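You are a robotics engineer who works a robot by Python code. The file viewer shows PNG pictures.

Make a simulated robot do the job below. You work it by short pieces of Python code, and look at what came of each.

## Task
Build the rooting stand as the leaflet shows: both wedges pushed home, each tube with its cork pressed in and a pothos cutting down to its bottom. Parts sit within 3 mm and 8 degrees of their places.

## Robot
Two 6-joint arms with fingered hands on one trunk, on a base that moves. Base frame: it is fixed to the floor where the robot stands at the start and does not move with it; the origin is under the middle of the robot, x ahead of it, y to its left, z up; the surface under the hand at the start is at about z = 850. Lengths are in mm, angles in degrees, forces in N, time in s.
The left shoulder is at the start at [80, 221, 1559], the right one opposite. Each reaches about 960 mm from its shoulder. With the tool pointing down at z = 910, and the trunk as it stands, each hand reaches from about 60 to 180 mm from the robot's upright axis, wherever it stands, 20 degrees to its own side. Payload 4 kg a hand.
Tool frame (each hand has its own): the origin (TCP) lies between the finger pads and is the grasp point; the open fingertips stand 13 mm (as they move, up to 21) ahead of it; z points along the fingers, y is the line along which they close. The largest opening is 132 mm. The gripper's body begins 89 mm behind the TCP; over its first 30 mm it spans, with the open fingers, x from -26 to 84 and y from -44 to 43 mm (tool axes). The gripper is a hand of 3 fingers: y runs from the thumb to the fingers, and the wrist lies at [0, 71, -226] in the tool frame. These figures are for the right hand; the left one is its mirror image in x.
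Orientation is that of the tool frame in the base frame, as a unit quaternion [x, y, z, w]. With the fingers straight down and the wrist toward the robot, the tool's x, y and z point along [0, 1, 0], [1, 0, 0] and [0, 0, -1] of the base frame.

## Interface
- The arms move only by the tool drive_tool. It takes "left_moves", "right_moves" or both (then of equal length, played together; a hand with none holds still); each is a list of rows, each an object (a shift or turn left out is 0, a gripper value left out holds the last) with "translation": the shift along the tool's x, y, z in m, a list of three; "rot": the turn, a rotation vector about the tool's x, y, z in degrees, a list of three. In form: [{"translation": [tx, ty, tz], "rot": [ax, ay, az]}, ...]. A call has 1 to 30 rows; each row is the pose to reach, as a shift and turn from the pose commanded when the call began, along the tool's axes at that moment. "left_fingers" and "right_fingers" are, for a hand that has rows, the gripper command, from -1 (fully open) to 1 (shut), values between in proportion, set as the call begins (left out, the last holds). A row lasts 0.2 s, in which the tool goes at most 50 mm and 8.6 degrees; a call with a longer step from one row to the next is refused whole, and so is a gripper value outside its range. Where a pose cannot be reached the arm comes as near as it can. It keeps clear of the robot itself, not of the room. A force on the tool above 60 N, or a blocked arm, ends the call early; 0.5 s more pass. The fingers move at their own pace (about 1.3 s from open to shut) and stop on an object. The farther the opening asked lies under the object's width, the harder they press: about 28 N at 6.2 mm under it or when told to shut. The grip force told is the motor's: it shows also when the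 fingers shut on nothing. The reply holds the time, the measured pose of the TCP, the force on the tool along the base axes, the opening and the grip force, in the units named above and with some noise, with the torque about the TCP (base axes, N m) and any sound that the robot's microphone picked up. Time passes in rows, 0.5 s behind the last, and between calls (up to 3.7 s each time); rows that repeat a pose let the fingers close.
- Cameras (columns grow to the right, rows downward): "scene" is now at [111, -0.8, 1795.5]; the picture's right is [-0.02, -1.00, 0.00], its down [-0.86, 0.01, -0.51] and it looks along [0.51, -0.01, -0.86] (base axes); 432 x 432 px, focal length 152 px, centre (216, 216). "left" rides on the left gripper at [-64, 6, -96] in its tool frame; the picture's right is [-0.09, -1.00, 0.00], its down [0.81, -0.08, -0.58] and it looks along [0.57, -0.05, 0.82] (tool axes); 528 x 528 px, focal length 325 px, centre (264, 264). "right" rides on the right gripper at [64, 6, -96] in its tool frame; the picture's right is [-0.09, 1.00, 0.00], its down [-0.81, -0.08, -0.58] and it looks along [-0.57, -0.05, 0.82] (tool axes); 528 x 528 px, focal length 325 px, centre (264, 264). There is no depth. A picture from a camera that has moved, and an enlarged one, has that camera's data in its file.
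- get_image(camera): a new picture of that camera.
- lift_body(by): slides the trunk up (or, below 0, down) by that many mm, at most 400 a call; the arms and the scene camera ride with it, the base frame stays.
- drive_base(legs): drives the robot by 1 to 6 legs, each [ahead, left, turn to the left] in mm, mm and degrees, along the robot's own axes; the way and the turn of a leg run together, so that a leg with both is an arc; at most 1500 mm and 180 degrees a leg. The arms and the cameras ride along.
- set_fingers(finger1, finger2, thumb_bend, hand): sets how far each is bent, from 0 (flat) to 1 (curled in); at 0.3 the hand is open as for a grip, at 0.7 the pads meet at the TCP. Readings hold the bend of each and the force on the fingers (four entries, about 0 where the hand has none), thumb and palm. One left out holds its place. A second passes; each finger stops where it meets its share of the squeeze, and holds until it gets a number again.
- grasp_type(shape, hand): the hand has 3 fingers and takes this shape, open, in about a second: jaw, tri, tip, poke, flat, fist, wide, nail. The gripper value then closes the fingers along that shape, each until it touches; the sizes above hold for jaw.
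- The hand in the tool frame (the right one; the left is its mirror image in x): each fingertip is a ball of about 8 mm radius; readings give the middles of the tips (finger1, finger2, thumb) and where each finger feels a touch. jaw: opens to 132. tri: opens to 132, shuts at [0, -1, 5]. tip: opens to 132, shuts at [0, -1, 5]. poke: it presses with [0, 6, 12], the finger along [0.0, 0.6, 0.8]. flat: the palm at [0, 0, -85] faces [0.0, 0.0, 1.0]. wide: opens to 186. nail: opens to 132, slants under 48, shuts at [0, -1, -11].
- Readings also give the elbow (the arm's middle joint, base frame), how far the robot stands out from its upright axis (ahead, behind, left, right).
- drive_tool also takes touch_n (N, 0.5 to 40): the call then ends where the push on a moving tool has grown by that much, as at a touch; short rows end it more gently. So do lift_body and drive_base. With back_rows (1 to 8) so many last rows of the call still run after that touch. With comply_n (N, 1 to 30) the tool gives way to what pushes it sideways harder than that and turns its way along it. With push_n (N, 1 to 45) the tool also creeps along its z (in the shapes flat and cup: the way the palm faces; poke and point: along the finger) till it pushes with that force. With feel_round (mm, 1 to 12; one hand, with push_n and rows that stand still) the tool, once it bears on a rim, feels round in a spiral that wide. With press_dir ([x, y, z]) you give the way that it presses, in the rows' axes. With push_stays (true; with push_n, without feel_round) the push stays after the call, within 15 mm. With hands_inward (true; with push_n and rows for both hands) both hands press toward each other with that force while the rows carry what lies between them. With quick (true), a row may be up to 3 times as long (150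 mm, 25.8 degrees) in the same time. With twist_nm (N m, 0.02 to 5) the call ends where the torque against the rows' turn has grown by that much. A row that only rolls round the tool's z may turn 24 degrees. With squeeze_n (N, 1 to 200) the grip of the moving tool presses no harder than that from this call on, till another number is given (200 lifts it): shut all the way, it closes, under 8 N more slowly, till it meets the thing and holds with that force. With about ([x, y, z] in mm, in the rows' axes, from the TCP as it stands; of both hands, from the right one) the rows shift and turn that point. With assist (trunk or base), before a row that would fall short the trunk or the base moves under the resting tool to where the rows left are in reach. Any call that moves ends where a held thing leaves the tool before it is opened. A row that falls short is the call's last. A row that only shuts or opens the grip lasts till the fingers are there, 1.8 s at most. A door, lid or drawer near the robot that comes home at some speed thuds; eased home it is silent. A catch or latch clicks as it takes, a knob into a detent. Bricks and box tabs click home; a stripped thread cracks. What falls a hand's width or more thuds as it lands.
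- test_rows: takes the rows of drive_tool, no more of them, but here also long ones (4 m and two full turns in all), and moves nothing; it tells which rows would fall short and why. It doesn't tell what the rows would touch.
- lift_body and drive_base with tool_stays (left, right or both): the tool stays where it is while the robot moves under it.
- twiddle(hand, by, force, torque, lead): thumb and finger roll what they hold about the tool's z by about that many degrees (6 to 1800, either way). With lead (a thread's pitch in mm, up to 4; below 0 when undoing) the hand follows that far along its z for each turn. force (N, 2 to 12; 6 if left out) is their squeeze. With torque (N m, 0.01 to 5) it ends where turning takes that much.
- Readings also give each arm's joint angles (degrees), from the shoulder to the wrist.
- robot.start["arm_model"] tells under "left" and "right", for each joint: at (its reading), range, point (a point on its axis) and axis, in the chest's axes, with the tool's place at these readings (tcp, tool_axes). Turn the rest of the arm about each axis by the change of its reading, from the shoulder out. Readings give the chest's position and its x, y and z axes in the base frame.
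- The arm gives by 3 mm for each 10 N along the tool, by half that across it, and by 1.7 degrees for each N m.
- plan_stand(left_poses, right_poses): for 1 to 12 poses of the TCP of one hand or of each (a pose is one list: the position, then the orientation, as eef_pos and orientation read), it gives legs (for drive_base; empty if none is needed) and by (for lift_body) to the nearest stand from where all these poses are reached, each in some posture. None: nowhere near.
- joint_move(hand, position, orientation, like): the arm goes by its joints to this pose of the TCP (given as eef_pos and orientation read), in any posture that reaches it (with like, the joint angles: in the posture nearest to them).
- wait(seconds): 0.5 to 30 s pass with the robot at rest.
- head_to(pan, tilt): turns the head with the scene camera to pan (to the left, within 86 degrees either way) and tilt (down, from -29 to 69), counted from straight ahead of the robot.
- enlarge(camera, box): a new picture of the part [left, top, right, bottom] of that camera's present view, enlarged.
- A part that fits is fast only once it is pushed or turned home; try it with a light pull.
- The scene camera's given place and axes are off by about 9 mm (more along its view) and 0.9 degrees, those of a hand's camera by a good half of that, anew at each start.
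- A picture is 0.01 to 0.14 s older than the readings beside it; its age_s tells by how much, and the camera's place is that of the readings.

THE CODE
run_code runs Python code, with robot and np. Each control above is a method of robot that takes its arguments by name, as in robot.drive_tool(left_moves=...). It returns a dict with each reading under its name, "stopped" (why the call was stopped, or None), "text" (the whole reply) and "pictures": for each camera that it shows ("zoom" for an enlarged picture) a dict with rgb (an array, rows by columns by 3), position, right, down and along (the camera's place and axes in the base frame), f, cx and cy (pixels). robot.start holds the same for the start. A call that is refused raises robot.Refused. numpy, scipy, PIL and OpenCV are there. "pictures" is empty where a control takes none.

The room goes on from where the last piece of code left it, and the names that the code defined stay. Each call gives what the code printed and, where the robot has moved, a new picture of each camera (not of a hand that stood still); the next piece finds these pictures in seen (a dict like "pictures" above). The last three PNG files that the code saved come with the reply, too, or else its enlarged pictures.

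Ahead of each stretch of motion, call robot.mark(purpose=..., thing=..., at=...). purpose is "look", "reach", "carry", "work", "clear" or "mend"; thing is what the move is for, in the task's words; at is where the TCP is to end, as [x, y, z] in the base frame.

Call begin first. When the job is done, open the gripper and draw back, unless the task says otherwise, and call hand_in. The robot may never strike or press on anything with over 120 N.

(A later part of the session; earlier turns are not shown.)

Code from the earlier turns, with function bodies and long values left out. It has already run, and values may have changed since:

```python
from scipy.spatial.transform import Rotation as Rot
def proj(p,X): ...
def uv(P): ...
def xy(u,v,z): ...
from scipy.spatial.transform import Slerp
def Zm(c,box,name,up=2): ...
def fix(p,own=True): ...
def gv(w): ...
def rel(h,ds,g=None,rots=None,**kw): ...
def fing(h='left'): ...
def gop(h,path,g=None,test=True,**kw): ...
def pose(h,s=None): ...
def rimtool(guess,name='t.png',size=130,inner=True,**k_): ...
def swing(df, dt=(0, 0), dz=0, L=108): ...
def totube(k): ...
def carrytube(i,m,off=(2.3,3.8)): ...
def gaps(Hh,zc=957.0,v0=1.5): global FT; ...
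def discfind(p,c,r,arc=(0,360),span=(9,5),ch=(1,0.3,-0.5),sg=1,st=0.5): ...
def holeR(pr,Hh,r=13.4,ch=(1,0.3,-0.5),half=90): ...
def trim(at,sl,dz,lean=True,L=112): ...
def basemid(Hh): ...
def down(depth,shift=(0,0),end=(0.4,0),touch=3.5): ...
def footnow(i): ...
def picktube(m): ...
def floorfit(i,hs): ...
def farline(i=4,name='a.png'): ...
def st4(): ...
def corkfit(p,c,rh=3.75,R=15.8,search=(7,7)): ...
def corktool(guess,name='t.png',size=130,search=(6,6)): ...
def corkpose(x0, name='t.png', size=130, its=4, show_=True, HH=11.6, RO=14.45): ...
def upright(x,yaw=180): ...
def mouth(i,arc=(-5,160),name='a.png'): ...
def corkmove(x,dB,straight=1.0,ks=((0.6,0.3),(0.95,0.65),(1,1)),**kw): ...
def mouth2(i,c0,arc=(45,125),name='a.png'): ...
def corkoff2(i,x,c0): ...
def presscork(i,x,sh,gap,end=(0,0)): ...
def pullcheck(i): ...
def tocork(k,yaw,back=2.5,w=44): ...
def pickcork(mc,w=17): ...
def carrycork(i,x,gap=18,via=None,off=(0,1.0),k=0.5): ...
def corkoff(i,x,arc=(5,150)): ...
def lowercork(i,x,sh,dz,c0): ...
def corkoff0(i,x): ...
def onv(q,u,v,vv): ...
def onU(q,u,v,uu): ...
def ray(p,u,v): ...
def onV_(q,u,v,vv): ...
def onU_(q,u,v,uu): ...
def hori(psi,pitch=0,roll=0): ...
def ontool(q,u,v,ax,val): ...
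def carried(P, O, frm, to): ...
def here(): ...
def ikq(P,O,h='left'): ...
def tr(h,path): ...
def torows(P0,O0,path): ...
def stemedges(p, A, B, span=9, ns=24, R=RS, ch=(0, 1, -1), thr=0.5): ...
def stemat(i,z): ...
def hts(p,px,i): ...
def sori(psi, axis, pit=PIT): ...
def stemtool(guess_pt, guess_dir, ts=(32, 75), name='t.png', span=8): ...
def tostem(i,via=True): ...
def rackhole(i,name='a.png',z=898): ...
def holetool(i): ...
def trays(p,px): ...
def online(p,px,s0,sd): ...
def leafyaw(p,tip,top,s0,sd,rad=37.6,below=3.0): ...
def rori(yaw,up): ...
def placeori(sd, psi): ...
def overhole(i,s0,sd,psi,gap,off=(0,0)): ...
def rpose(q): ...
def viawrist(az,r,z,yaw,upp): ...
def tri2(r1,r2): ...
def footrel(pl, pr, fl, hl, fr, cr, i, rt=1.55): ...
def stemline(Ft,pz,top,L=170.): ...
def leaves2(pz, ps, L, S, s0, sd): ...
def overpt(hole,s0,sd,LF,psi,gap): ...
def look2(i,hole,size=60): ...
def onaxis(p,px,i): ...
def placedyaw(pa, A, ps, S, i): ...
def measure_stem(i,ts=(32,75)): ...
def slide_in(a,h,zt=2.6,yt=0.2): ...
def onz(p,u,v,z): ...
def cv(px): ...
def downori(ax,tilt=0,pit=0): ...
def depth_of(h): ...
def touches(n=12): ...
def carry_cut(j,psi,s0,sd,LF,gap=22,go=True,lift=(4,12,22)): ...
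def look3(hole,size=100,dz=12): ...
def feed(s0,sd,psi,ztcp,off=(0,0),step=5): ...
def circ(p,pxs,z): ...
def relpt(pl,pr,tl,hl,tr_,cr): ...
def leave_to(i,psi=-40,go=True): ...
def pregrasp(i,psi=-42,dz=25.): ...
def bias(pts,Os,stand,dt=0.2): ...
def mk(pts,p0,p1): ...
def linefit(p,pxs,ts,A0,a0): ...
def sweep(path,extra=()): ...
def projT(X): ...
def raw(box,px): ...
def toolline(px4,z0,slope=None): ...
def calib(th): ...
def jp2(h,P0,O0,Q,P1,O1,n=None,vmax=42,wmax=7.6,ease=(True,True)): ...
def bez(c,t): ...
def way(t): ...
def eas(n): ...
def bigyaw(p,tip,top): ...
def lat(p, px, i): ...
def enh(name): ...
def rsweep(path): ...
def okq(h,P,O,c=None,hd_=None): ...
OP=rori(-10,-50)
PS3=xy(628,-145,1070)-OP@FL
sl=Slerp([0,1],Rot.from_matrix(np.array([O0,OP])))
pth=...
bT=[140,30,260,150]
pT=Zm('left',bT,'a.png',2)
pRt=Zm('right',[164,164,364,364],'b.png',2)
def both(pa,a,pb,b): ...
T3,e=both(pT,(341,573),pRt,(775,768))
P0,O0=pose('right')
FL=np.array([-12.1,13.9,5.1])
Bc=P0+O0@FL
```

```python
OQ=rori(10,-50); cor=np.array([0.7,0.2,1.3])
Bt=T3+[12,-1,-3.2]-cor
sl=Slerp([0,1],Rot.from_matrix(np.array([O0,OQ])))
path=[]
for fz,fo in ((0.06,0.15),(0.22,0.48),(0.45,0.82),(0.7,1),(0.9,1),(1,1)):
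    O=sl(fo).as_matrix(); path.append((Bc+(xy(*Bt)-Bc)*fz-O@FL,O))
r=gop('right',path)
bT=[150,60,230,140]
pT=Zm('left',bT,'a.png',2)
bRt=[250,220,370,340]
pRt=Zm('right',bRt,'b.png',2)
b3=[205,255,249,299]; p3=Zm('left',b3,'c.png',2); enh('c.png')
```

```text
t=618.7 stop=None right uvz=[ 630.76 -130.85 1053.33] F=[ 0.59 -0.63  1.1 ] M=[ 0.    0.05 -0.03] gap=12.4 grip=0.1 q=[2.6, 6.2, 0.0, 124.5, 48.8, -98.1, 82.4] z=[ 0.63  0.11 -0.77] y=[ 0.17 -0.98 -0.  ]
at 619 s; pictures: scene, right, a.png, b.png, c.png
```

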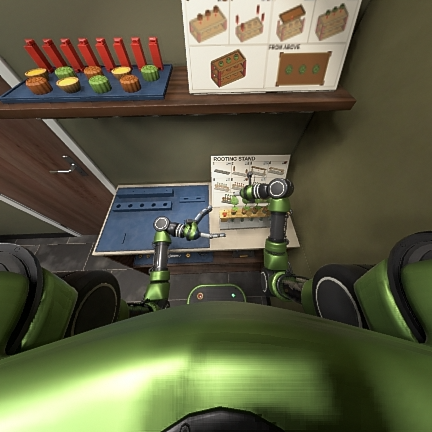

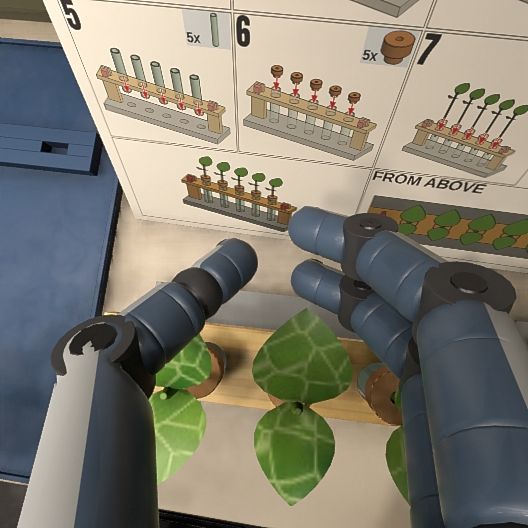

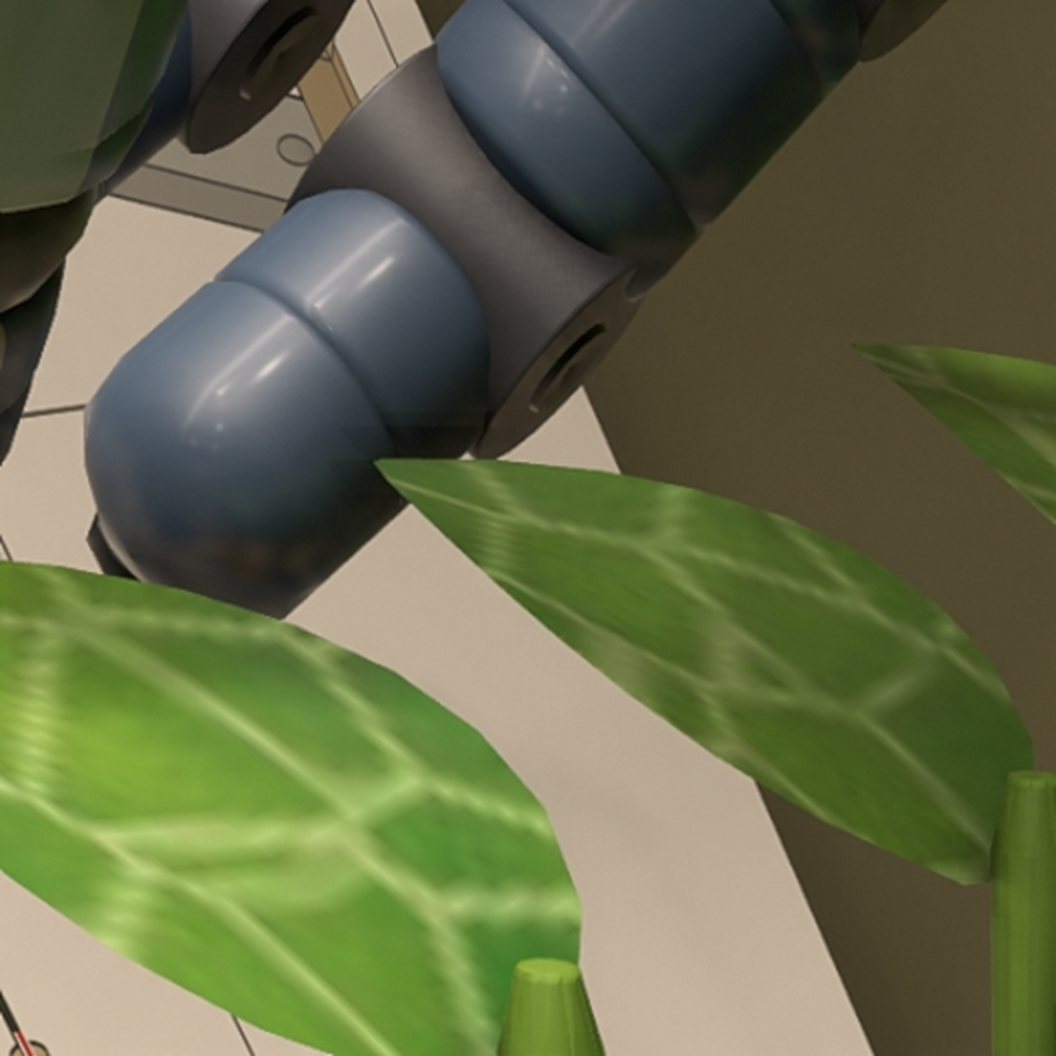

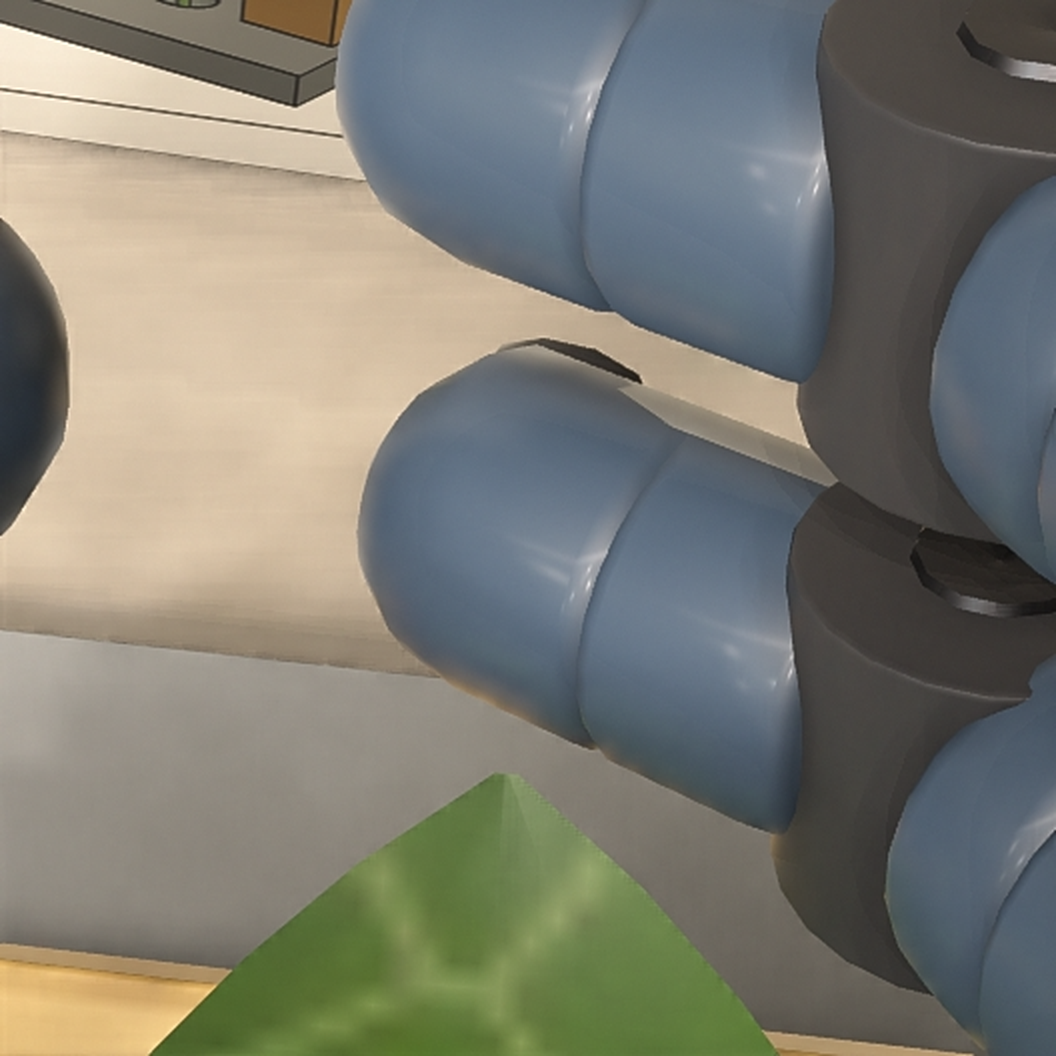

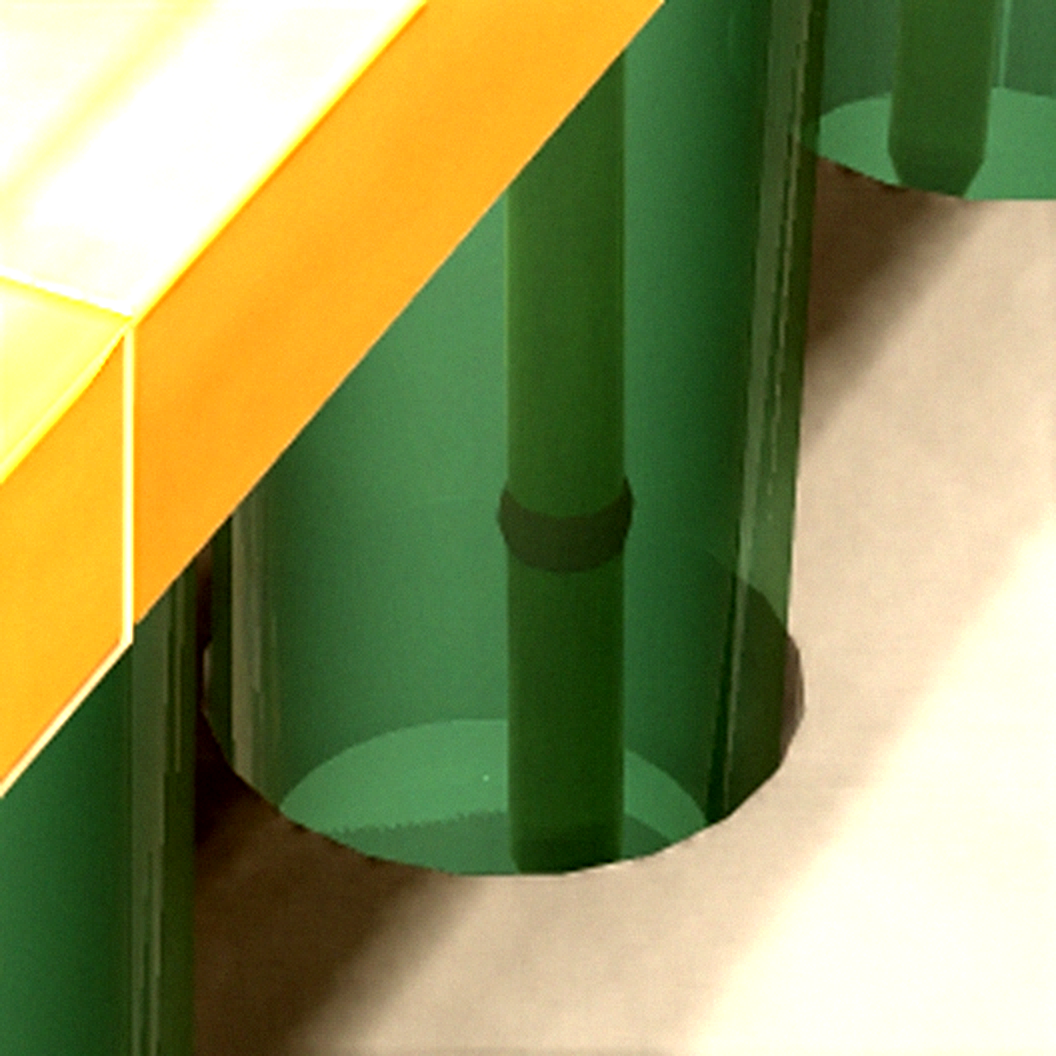

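```python
T,e=both(pT,(376,461),pRt,(505,773)); B_,e2=both(pT,(240,468),pRt,(530,522)); print(T.round(2),e,B_.round(2),e2,(B_-T).round(2))
P0,O0=pose('right'); print(uv(P0+O0@FL).round(2))
e3=lat(p3,(805,690),3)[0]-13.2; print('socket',e3,lat(p3,(200,680),3)[0]+13.2)
print([(round(lat(p3,q,3)[0]-e3,2),round(lat(p3,q,3)[2],1)) for q in ((565,200),(565,512),(567,845))])
```

```text
[ 617.15 -144.56 1045.19] 0.2213016224017095 [ 627.23 -145.53 1043.3 ] 1.2192065029766372 [10.08 -0.97 -1.89]
[ 627.28 -145.57 1041.64]
socket -0.4410183139839674 -0.5276772563208016
[(np.float64(1.67), np.float64(898.2)), (np.float64(2.29), np.float64(881.6)), (np.float64(3.07), np.float64(862.8))]
at 619 s; pictures: none, as the robot has not moved
```

```python
r=rel('right',[(-2.2,0,0),(-4.3,0,0.5),(-6.0,0,1.1)])
def look_c(bT,bF):
    pT=Zm('left',bT,'a.png',2); pRt=Zm('right',bRt,'b.png',2); pF=Zm('left',bF,'c.png',2); enh('c.png'); return pT,pRt,pF
bT=[160,70,290,200]
pT,pRt,p3=look_c(bT,b3)
```

```text
t=619.7 stop=None right uvz=[ 626.75 -131.99 1055.64] F=[0.46 0.36 0.3 ] M=[-0.01  0.03  0.03] gap=12.4 grip=0.0 q=[2.6, 5.8, 0.0, 125.3, 48.9, -98.4, 82.7] z=[ 0.63  0.11 -0.76] y=[ 0.17 -0.98  0.  ]
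at 620 s; pictures: scene, right, a.png, b.png, c.png
```

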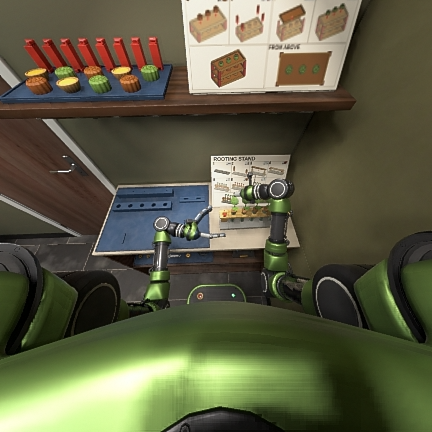

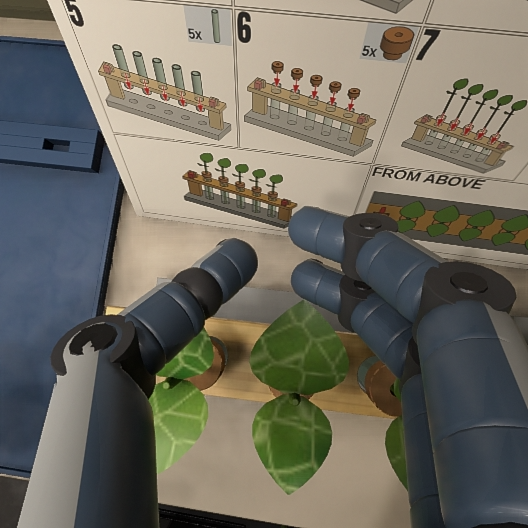

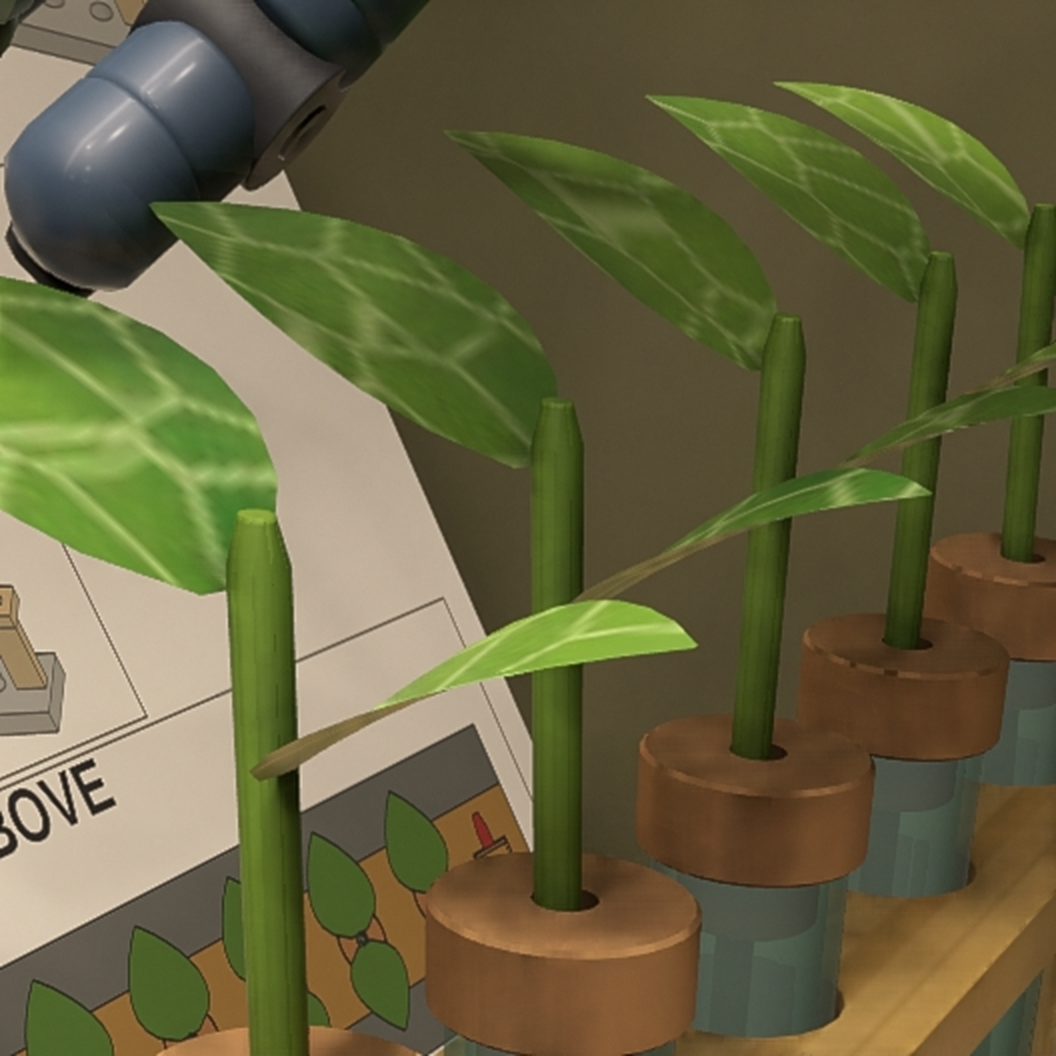

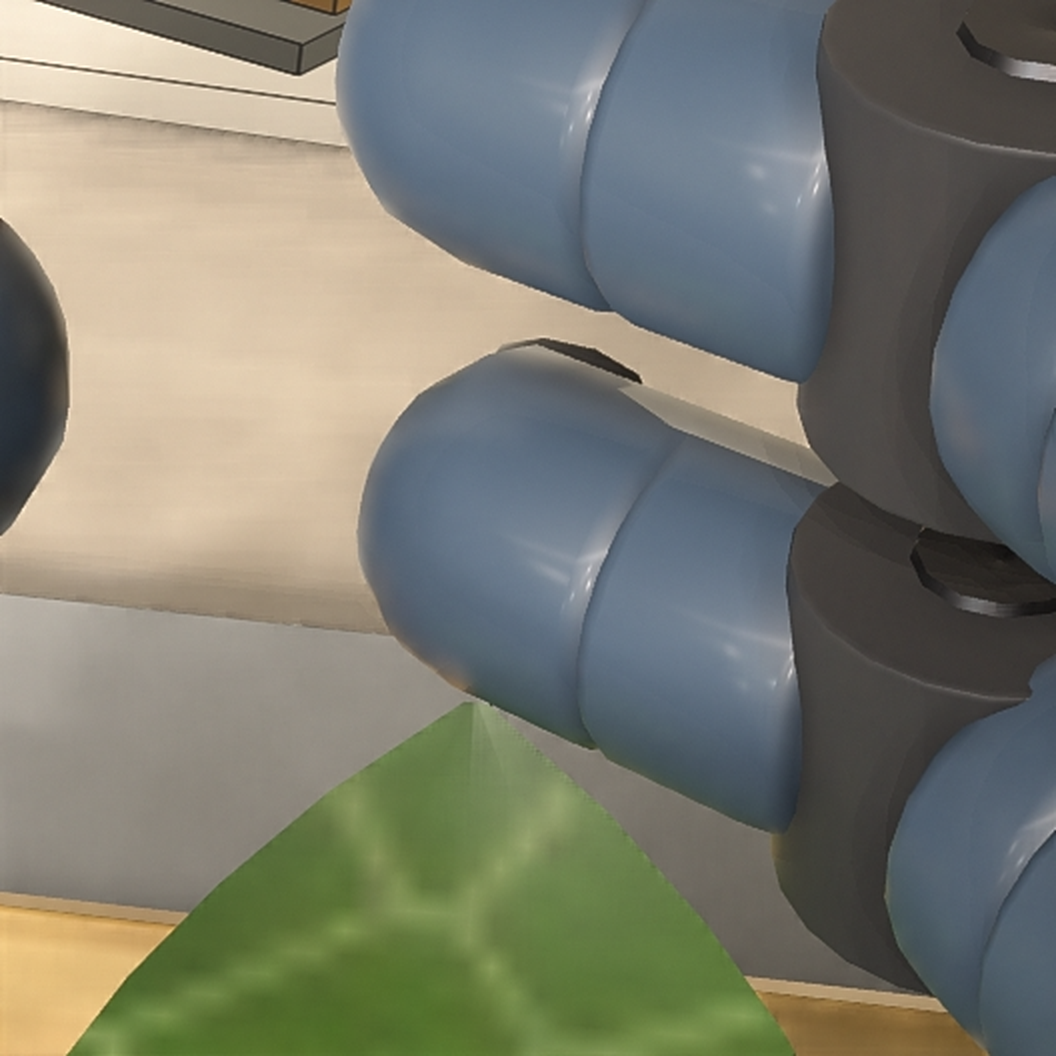

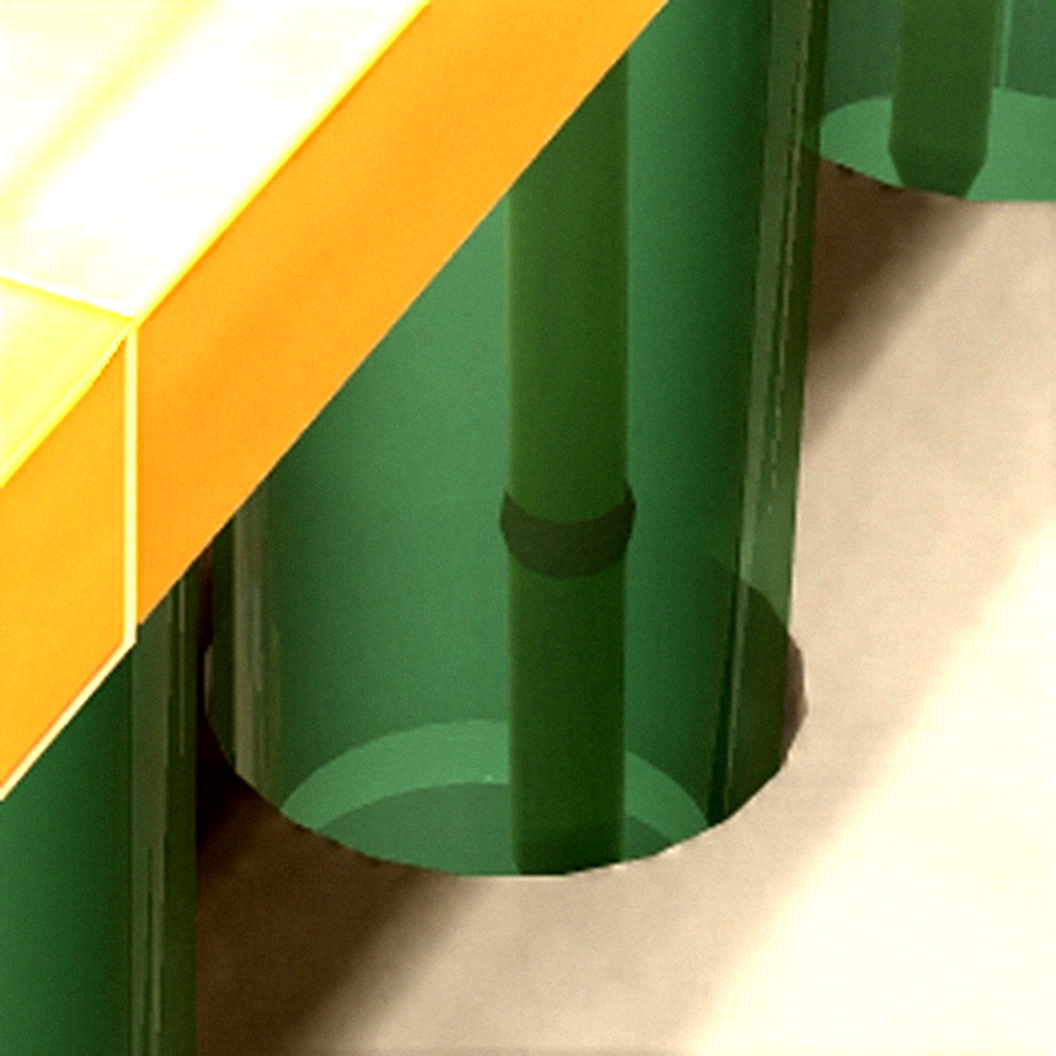

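```python
T,e=both(pT,(151,205),pRt,(478,703)); print(T.round(2),e)
r=rel('right',[(-1.7,0,0.1),(-3.3,0,0.4)])
pT,pRt,p3=look_c(bT,b3)
```

```text
[ 616.78 -143.94 1045.11] 1.0567200384236768
t=620.7 stop=None right uvz=[ 623.63 -131.93 1054.93] F=[ 0.51 -0.03  0.2 ] M=[-0.    0.01 -0.01] gap=12.4 grip=0.1 q=[2.7, 5.3, 0.0, 125.9, 48.9, -98.5, 82.8] z=[ 0.63  0.11 -0.77] y=[ 0.17 -0.98  0.  ]
at 621 s; pictures: scene, right, a.png, b.png, c.png
```

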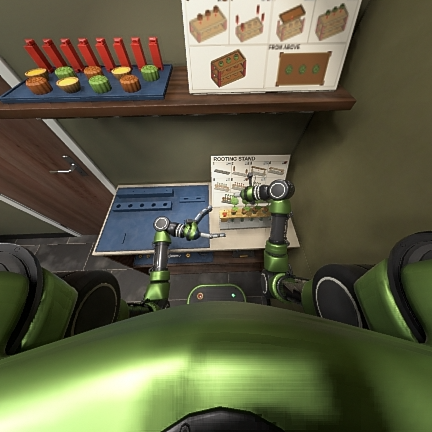

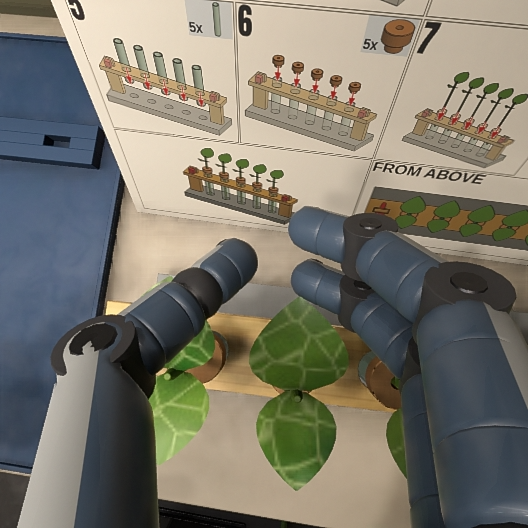

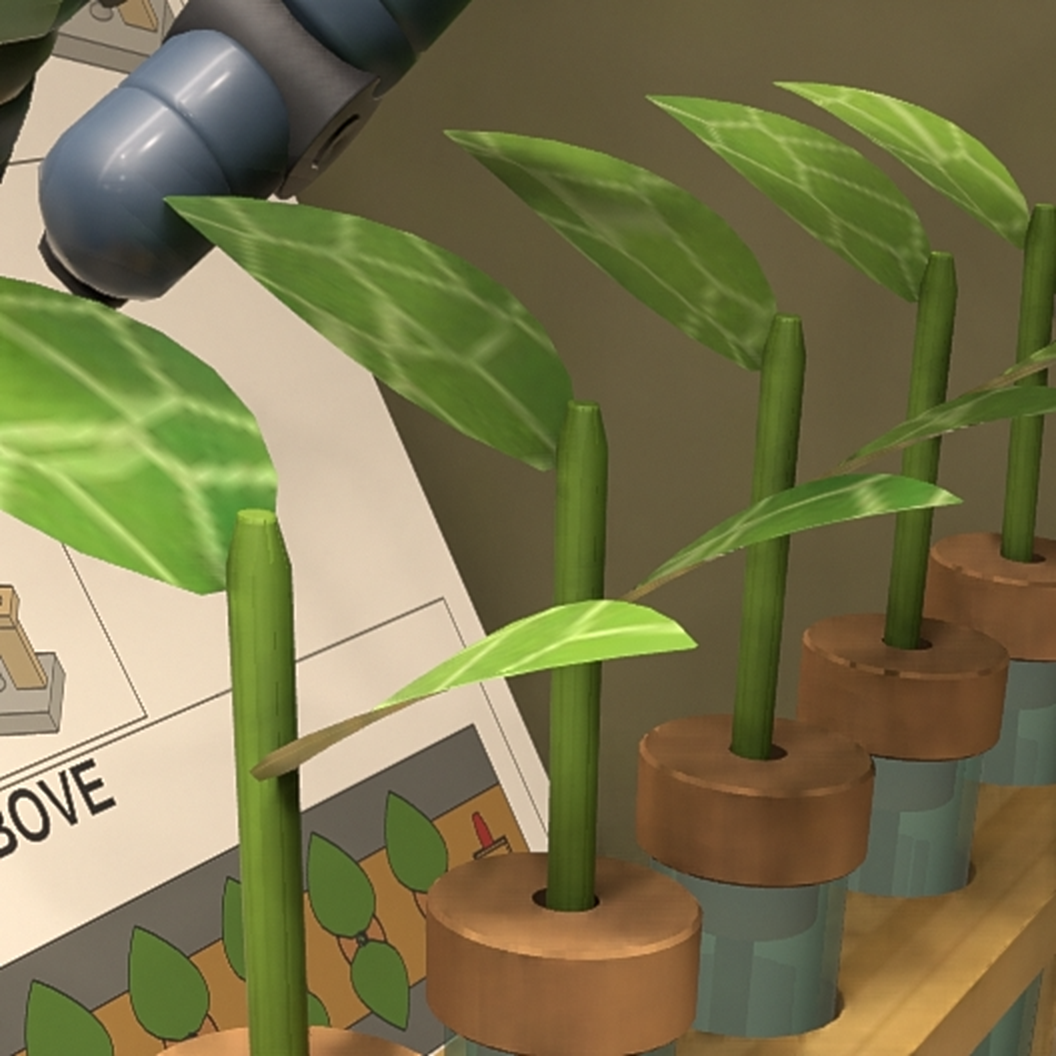

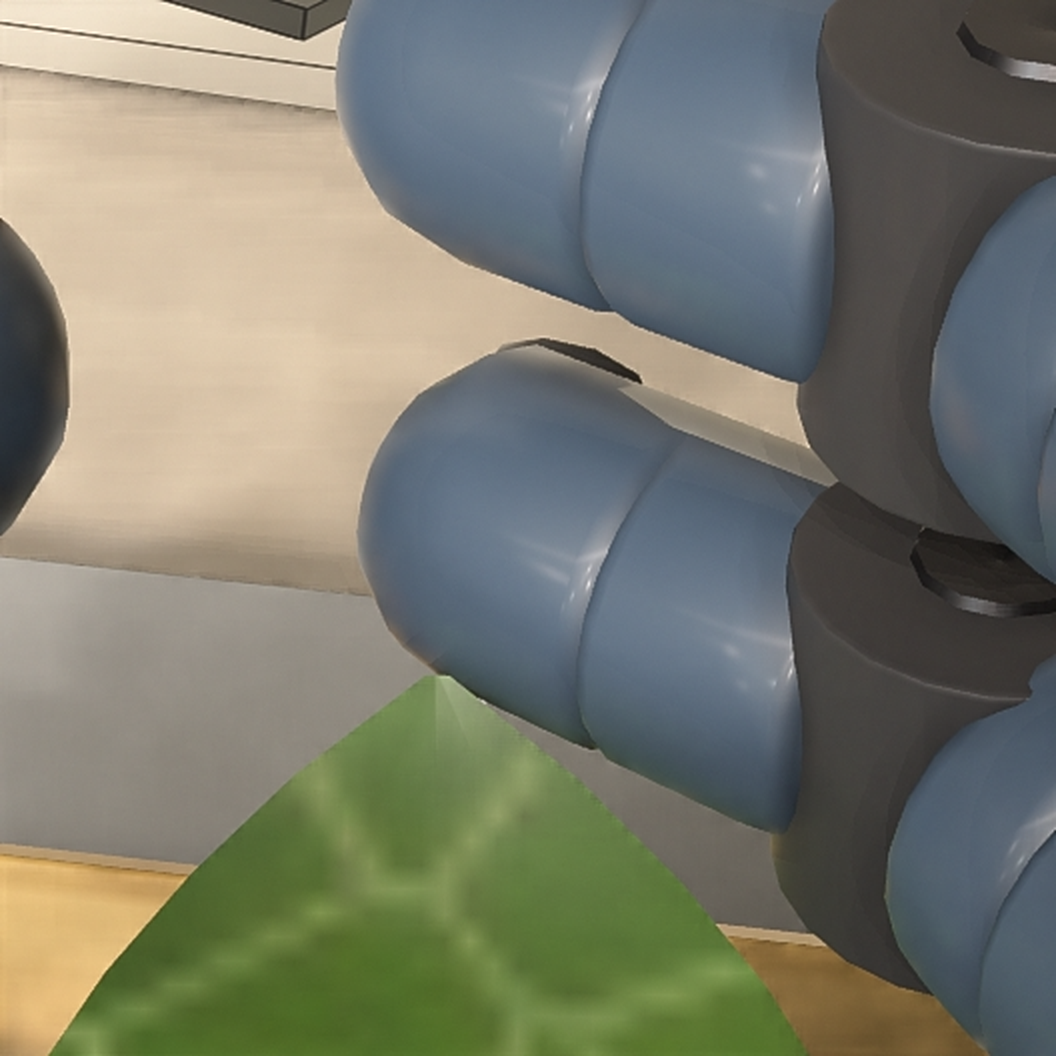

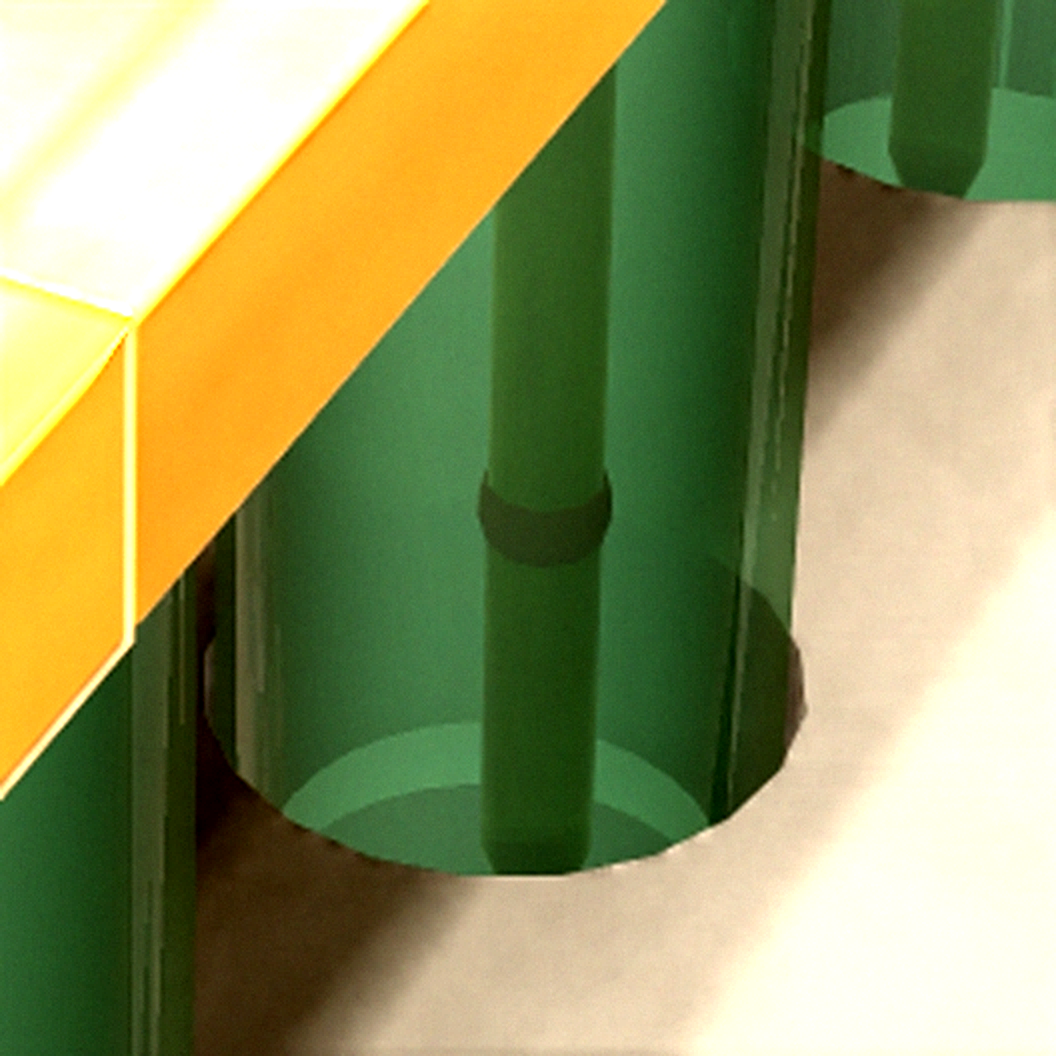

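```python
pRf=Zm('right',[0,0,528,528],'b.png',2)
T,e=both(pT,(164,199),pRf,(600,593)); S,e2=both(pT,(963,499),pRf,(592,981)); K,e3_=both(pT,(584,405),pRf,(597,792)); d=T-S
print(T.round(1),round(e,2),S.round(1),round(e2,2),K.round(1),round(e3_,2),'yaw',np.degrees(np.arctan2(d[1],d[0])).round(1))
print([(round(lat(p3,q,3)[0]-lat(p3,(807,692),3)[0]+13.2,2),round(lat(p3,q,3)[2],1)) for q in ((554,200),(545,505),(536,840))])
P0,O0=pose('right')
def intool(p,px,x):
    o,d=ray(fix(p),*px); o=O0.T@(o-P0); d=O0.T@d; return (o+d*(x-o[0])/d[0]).round(1)
print('finger DIP',intool(pRf,(740,454),22),'PIP',intool(pRf,(940,566),23.5),'thumb DIP',intool(pRf,(396,580),0),'thumb MCP',intool(pRf,(186,676),12),'thumb tip',intool(pRf,(470,522),0),'finger tip',intool(pRf,(626,458),12))
```

```text
[ 614.2 -142.3 1046.1] 0.35 [ 534.2 -149.7 1031.5] 0.03 [ 572.  -147.1 1033.9] 0.76 yaw 5.3
[(np.float64(1.12), np.float64(898.2)), (np.float64(1.32), np.float64(882.0)), (np.float64(1.59), np.float64(863.1))]
finger DIP [ 22.   28.6 -14.3] PIP [ 23.5  41.4 -44.3] thumb DIP [  0.  -27.3 -10.7] thumb MCP [ 12.  -45.9 -42.5] thumb tip [  0.  -15.6   6. ] finger tip [12.  14.5  5.2]
at 621 s; pictures: b.png
```

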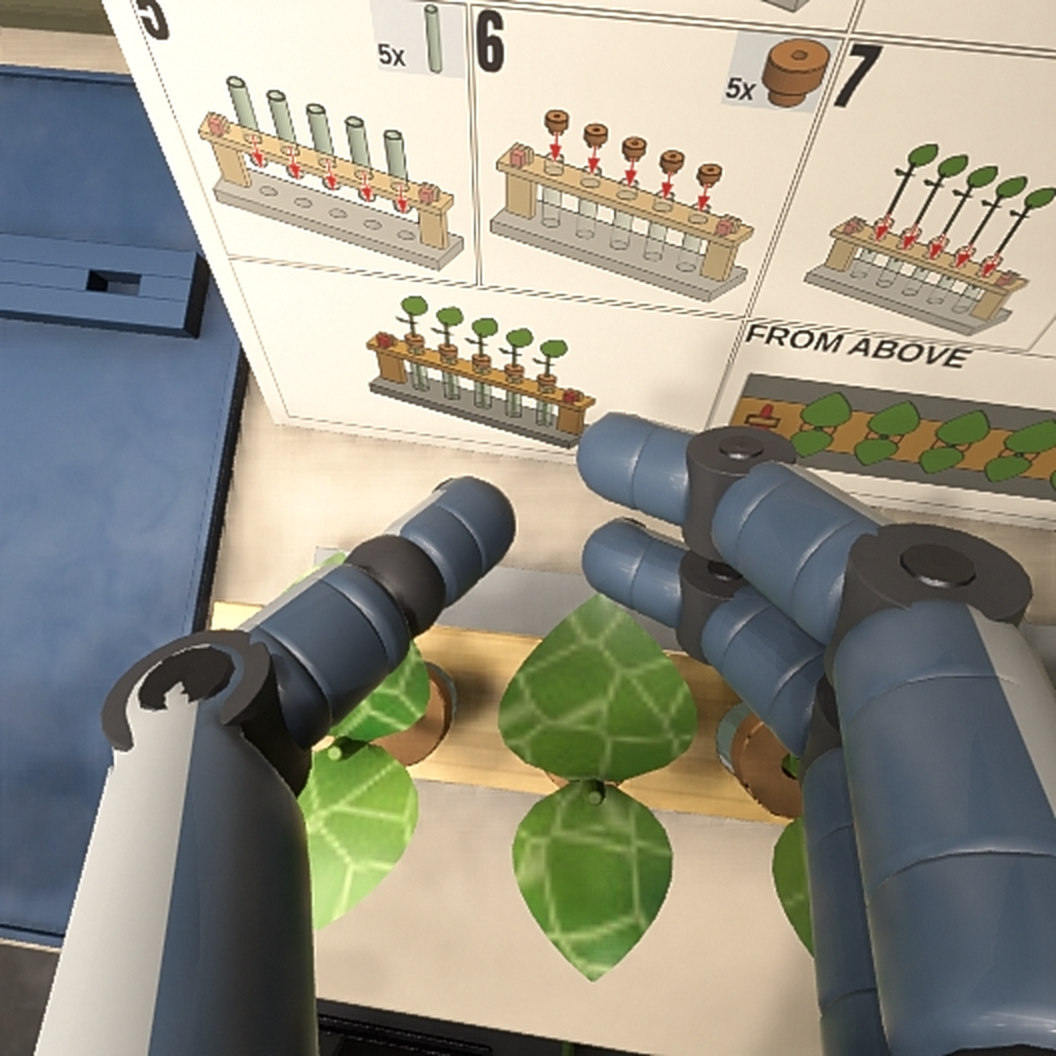

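```python
def leafpts(top,yaw):
    c,s=np.cos(np.radians(yaw)),np.sin(np.radians(yaw)); out=[]
    S=[0,2,5,10,15,20,27,35,42]; W=[0,2.5,6,11,14.5,17,18.5,16,6]
    for t in np.arange(0,42.1,1.5):
        w=np.interp(t,S,W)
        for y in np.linspace(-w,w,max(2,int(w/1.2))): out.append((43-t,y,12-(0.3*t+0.003*t*t)))
    for t in np.arange(0,36,1.5):
        w=np.interp(t*42/36,S,W)*0.82
        for y in np.linspace(-w,w,max(2,int(w/1.2))): out.append((-38+t,y,-2.5-(0.42*t+0.003*t*t)))
    for z in np.arange(0,49,2): out+= [(2.5,0,-z),(-2.5,0,-z),(0,2.5,-z),(0,-2.5,-z)]
    X=np.array(out); return np.c_[c*X[:,0]-s*X[:,1],s*X[:,0]+c*X[:,1],X[:,2]]+top
LEAF={0:leafpts(np.array([575.5,-314.6,1033.5]),4.3),1:leafpts(np.array([572.3,-258.6,1034]),0.7),2:leafpts(np.array([572,-202.4,1034]),1.5),3:leafpts(np.array([574,-146.5,1033.5]),5.3),4:leafpts(np.array([572.5,-89.8,1034]),0)}
TH=np.array([0,-15.2,4.8])
CAPS={'thumb tip':(TH,[0,-27.3,-10.7],8.3),'thumb 2':([0,-27.3,-10.7],[0,-46,-42],9.8),'thumb 3':([0,-46,-42],[0,-30,-90],13)}
for nm,x in (('low',-12),('up',12)):
    CAPS[nm+' tip']=([x,14.3,5.2],[x,28.6,-12],8.2); CAPS[nm+' dip']=([x-4,28.6,-12],[x+4,28.6,-12],10); CAPS[nm+' 2']=([x,28.6,-12],[x,41.4,-43],9.5); CAPS[nm+' 3']=([x,41.4,-43],[x,30,-90],12)
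def clear(P,O,top=3):
    out=[]
    for nm,(a,b,r) in CAPS.items():
        a=uv(P+O@np.array(a,float))+cor; b=uv(P+O@np.array(b,float))+cor; ab=b-a
        for i,X in LEAF.items():
            t=np.clip((X-a)@ab/(ab@ab),0,1); D=X-(a+t[:,None]*ab); d=np.linalg.norm(D,axis=1); k=d.argmin(); out.append((round(d[k]-r,1),nm,i,(D[k]/d[k]).round(2).tolist()))
    return sorted(out)[:top]
cor=np.array([0.3,0.1,1.3])
print('now',clear(P0,O0))
for yw,rl in ((-10,25),(-15,20),(-5,25),(-15,30)):
    OT=Rot.from_rotvec(xy(1,0,0)*np.radians(-rl)).as_matrix()@rori(yw,-50)
    tip=LEAF[3][0]
    for dv in (0,2):
        P=xy(*(tip+[8.3,dv,-2.5]-cor))-OT@TH
        print(yw,rl,dv,okq('right',P,OT),okq('right',P+xy(2,-170,0),OT),clear(P,OT))
```

```text
now [(np.float64(-2.5), 'low tip', 3, [-0.87, 0.49, 0.04]), (np.float64(5.8), 'low dip', 3, [-0.11, 0.55, -0.83]), (np.float64(8.8), 'low 2', 3, [-0.19, 0.53, -0.83])]
-10 25 0 [-15.   3.   0. 128.   6. -91.  91.] [ 14.   4.   0. 127.  24. -97.  71.] [(np.float64(-0.6), 'thumb tip', 3, [-0.87, -0.44, 0.2]), (np.float64(4.0), 'thumb 2', 3, [-0.52, -0.79, -0.32]), (np.float64(4.5), 'thumb 2', 4, [0.0, 0.39, -0.92])]
-10 25 2 [-15.   3.   0. 128.   6. -91.  92.] [ 13.   4.   0. 127.  24. -97.  71.] [(np.float64(0.3), 'thumb tip', 3, [-0.86, -0.45, 0.23]), (np.float64(3.7), 'thumb 2', 4, [-0.05, 0.36, -0.93]), (np.float64(5.3), 'thumb 3', 4, [0.31, -0.05, -0.95])]
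-15 20 0 [-15.   2.   0. 128.   7. -87.  97.] [ 14.   3.   0. 127.  26. -93.  76.] [(np.float64(-0.4), 'thumb tip', 3, [-0.9, -0.4, 0.17]), (np.float64(5.2), 'thumb 2', 3, [-0.56, -0.74, -0.38]), (np.float64(5.3), 'low tip', 3, [-0.42, 0.86, -0.3])]
-15 20 2 [-15.   2.   0. 128.   7. -87.  97.] [ 14.   3.   0. 127.  26. -93.  76.] [(np.float64(0.4), 'thumb tip', 3, [-0.89, -0.41, 0.22]), (np.float64(3.6), 'low tip', 3, [-0.48, 0.81, -0.35]), (np.float64(6.2), 'thumb 2', 4, [-0.1, 0.39, -0.91])]
-5 25 0 [-13.   4.   0. 128.  11. -95.  87.] [  15.    6.    0.  126.   27. -101.   67.] [(np.float64(-0.8), 'thumb tip', 3, [-0.85, -0.5, 0.18]), (np.float64(3.1), 'thumb 2', 3, [-0.47, -0.8, -0.37]), (np.float64(5.7), 'thumb 2', 4, [0.02, 0.43, -0.9])]
-5 25 2 [-13.   4.   0. 128.  11. -95.  87.] [  15.    6.    0.  126.   27. -101.   68.] [(np.float64(0.2), 'thumb tip', 3, [-0.84, -0.51, 0.21]), (np.float64(4.6), 'thumb 2', 3, [-0.53, -0.76, -0.36]), (np.float64(4.9), 'thumb 2', 4, [-0.03, 0.4, -0.92])]
-15 30 0 [-20.   3.   0. 126.  -4. -88.  95.] [  9.   2.   0. 128.  15. -91.  73.] [(np.float64(-0.6), 'thumb 3', 4, [0.32, -0.04, -0.95]), (np.float64(-0.2), 'thumb 2', 4, [-0.0, 0.27, -0.96]), (np.float64(-0.2), 'thumb tip', 3, [-0.9, -0.36, 0.25])]
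-15 30 2 [-20.   3.   0. 126.  -4. -88.  95.] [  9.   2.   0. 128.  15. -91.  73.] [(np.float64(-0.8), 'thumb 2', 4, [0.12, 0.32, -0.94]), (np.float64(-0.6), 'thumb 3', 4, [0.32, 0.02, -0.95]), (np.float64(0.5), 'thumb tip', 3, [-0.89, -0.36, 0.26])]
at 621 s; pictures: none, as the robot has not moved
```

```python
OT=Rot.from_rotvec(xy(1,0,0)*np.radians(-21)).as_matrix()@rori(-12,-50)
P0,O0=pose('right'); sl=Slerp([0,1],Rot.from_matrix(np.array([O0,OT])))
T0=uv(P0+O0@TH); tip=LEAF[3][0]; T1=tip+[9.6,0.5,-2.5]-cor
print(T0.round(1),T1.round(1))
path=[]
for f,fo,du,dz in ((0.02,0.0,6,2),(0.12,0.2,10,7),(0.35,0.42,12,10),(0.62,0.64,11,10),(0.86,0.85,8,6),(1,1,4,1.5),(1,1,0,0)):
    O=sl(fo).as_matrix(); P=xy(*(T0+(T1-T0)*f+[du,0,dz]))-O@TH; path.append((P,O)); print(clear(P,O,2))
```

```text
[ 624.  -116.4 1051.2] [ 626.1 -142.1 1041.7]
[(np.float64(2.9), 'low tip', 3, [-0.89, 0.44, -0.08]), (np.float64(9.0), 'low dip', 3, [-0.34, 0.56, -0.76])]
[(np.float64(7.6), 'low tip', 3, [-0.75, 0.48, -0.45]), (np.float64(15.5), 'low dip', 3, [-0.28, 0.46, -0.84])]
[(np.float64(12.2), 'low tip', 3, [-0.65, 0.56, -0.52]), (np.float64(20.3), 'low dip', 3, [-0.19, 0.5, -0.84])]
[(np.float64(13.8), 'low tip', 3, [-0.59, 0.63, -0.51]), (np.float64(16.6), 'thumb tip', 3, [-0.79, -0.41, -0.45])]
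[(np.float64(10.0), 'thumb tip', 3, [-0.9, -0.31, -0.3]), (np.float64(12.2), 'low tip', 3, [-0.59, 0.69, -0.42])]
[(np.float64(4.4), 'thumb tip', 3, [-0.93, -0.37, -0.04]), (np.float64(7.6), 'thumb 3', 4, [0.25, 0.08, -0.97])]
[(np.float64(0.8), 'thumb tip', 3, [-0.89, -0.43, 0.14]), (np.float64(5.7), 'thumb 2', 3, [-0.58, -0.73, -0.36])]
at 621 s; pictures: none, as the robot has not moved
```

```python
r=gop('right',path)
bRt=[170,215,300,345]
pT,pRt,p3=look_c(bT,b3)
```

```text
t=622.8 stop=None right uvz=[ 618.82 -153.13 1050.1 ] F=[0.64 0.49 0.2 ] M=[-0.   -0.04 -0.02] gap=12.4 grip=0.1 q=[-13.9, 2.0, 0.0, 129.7, 8.5, -89.8, 94.2] z=[ 0.63 -0.4  -0.67] y=[-0.2  -0.91  0.35]
at 623 s; pictures: scene, right, a.png, b.png, c.png
```

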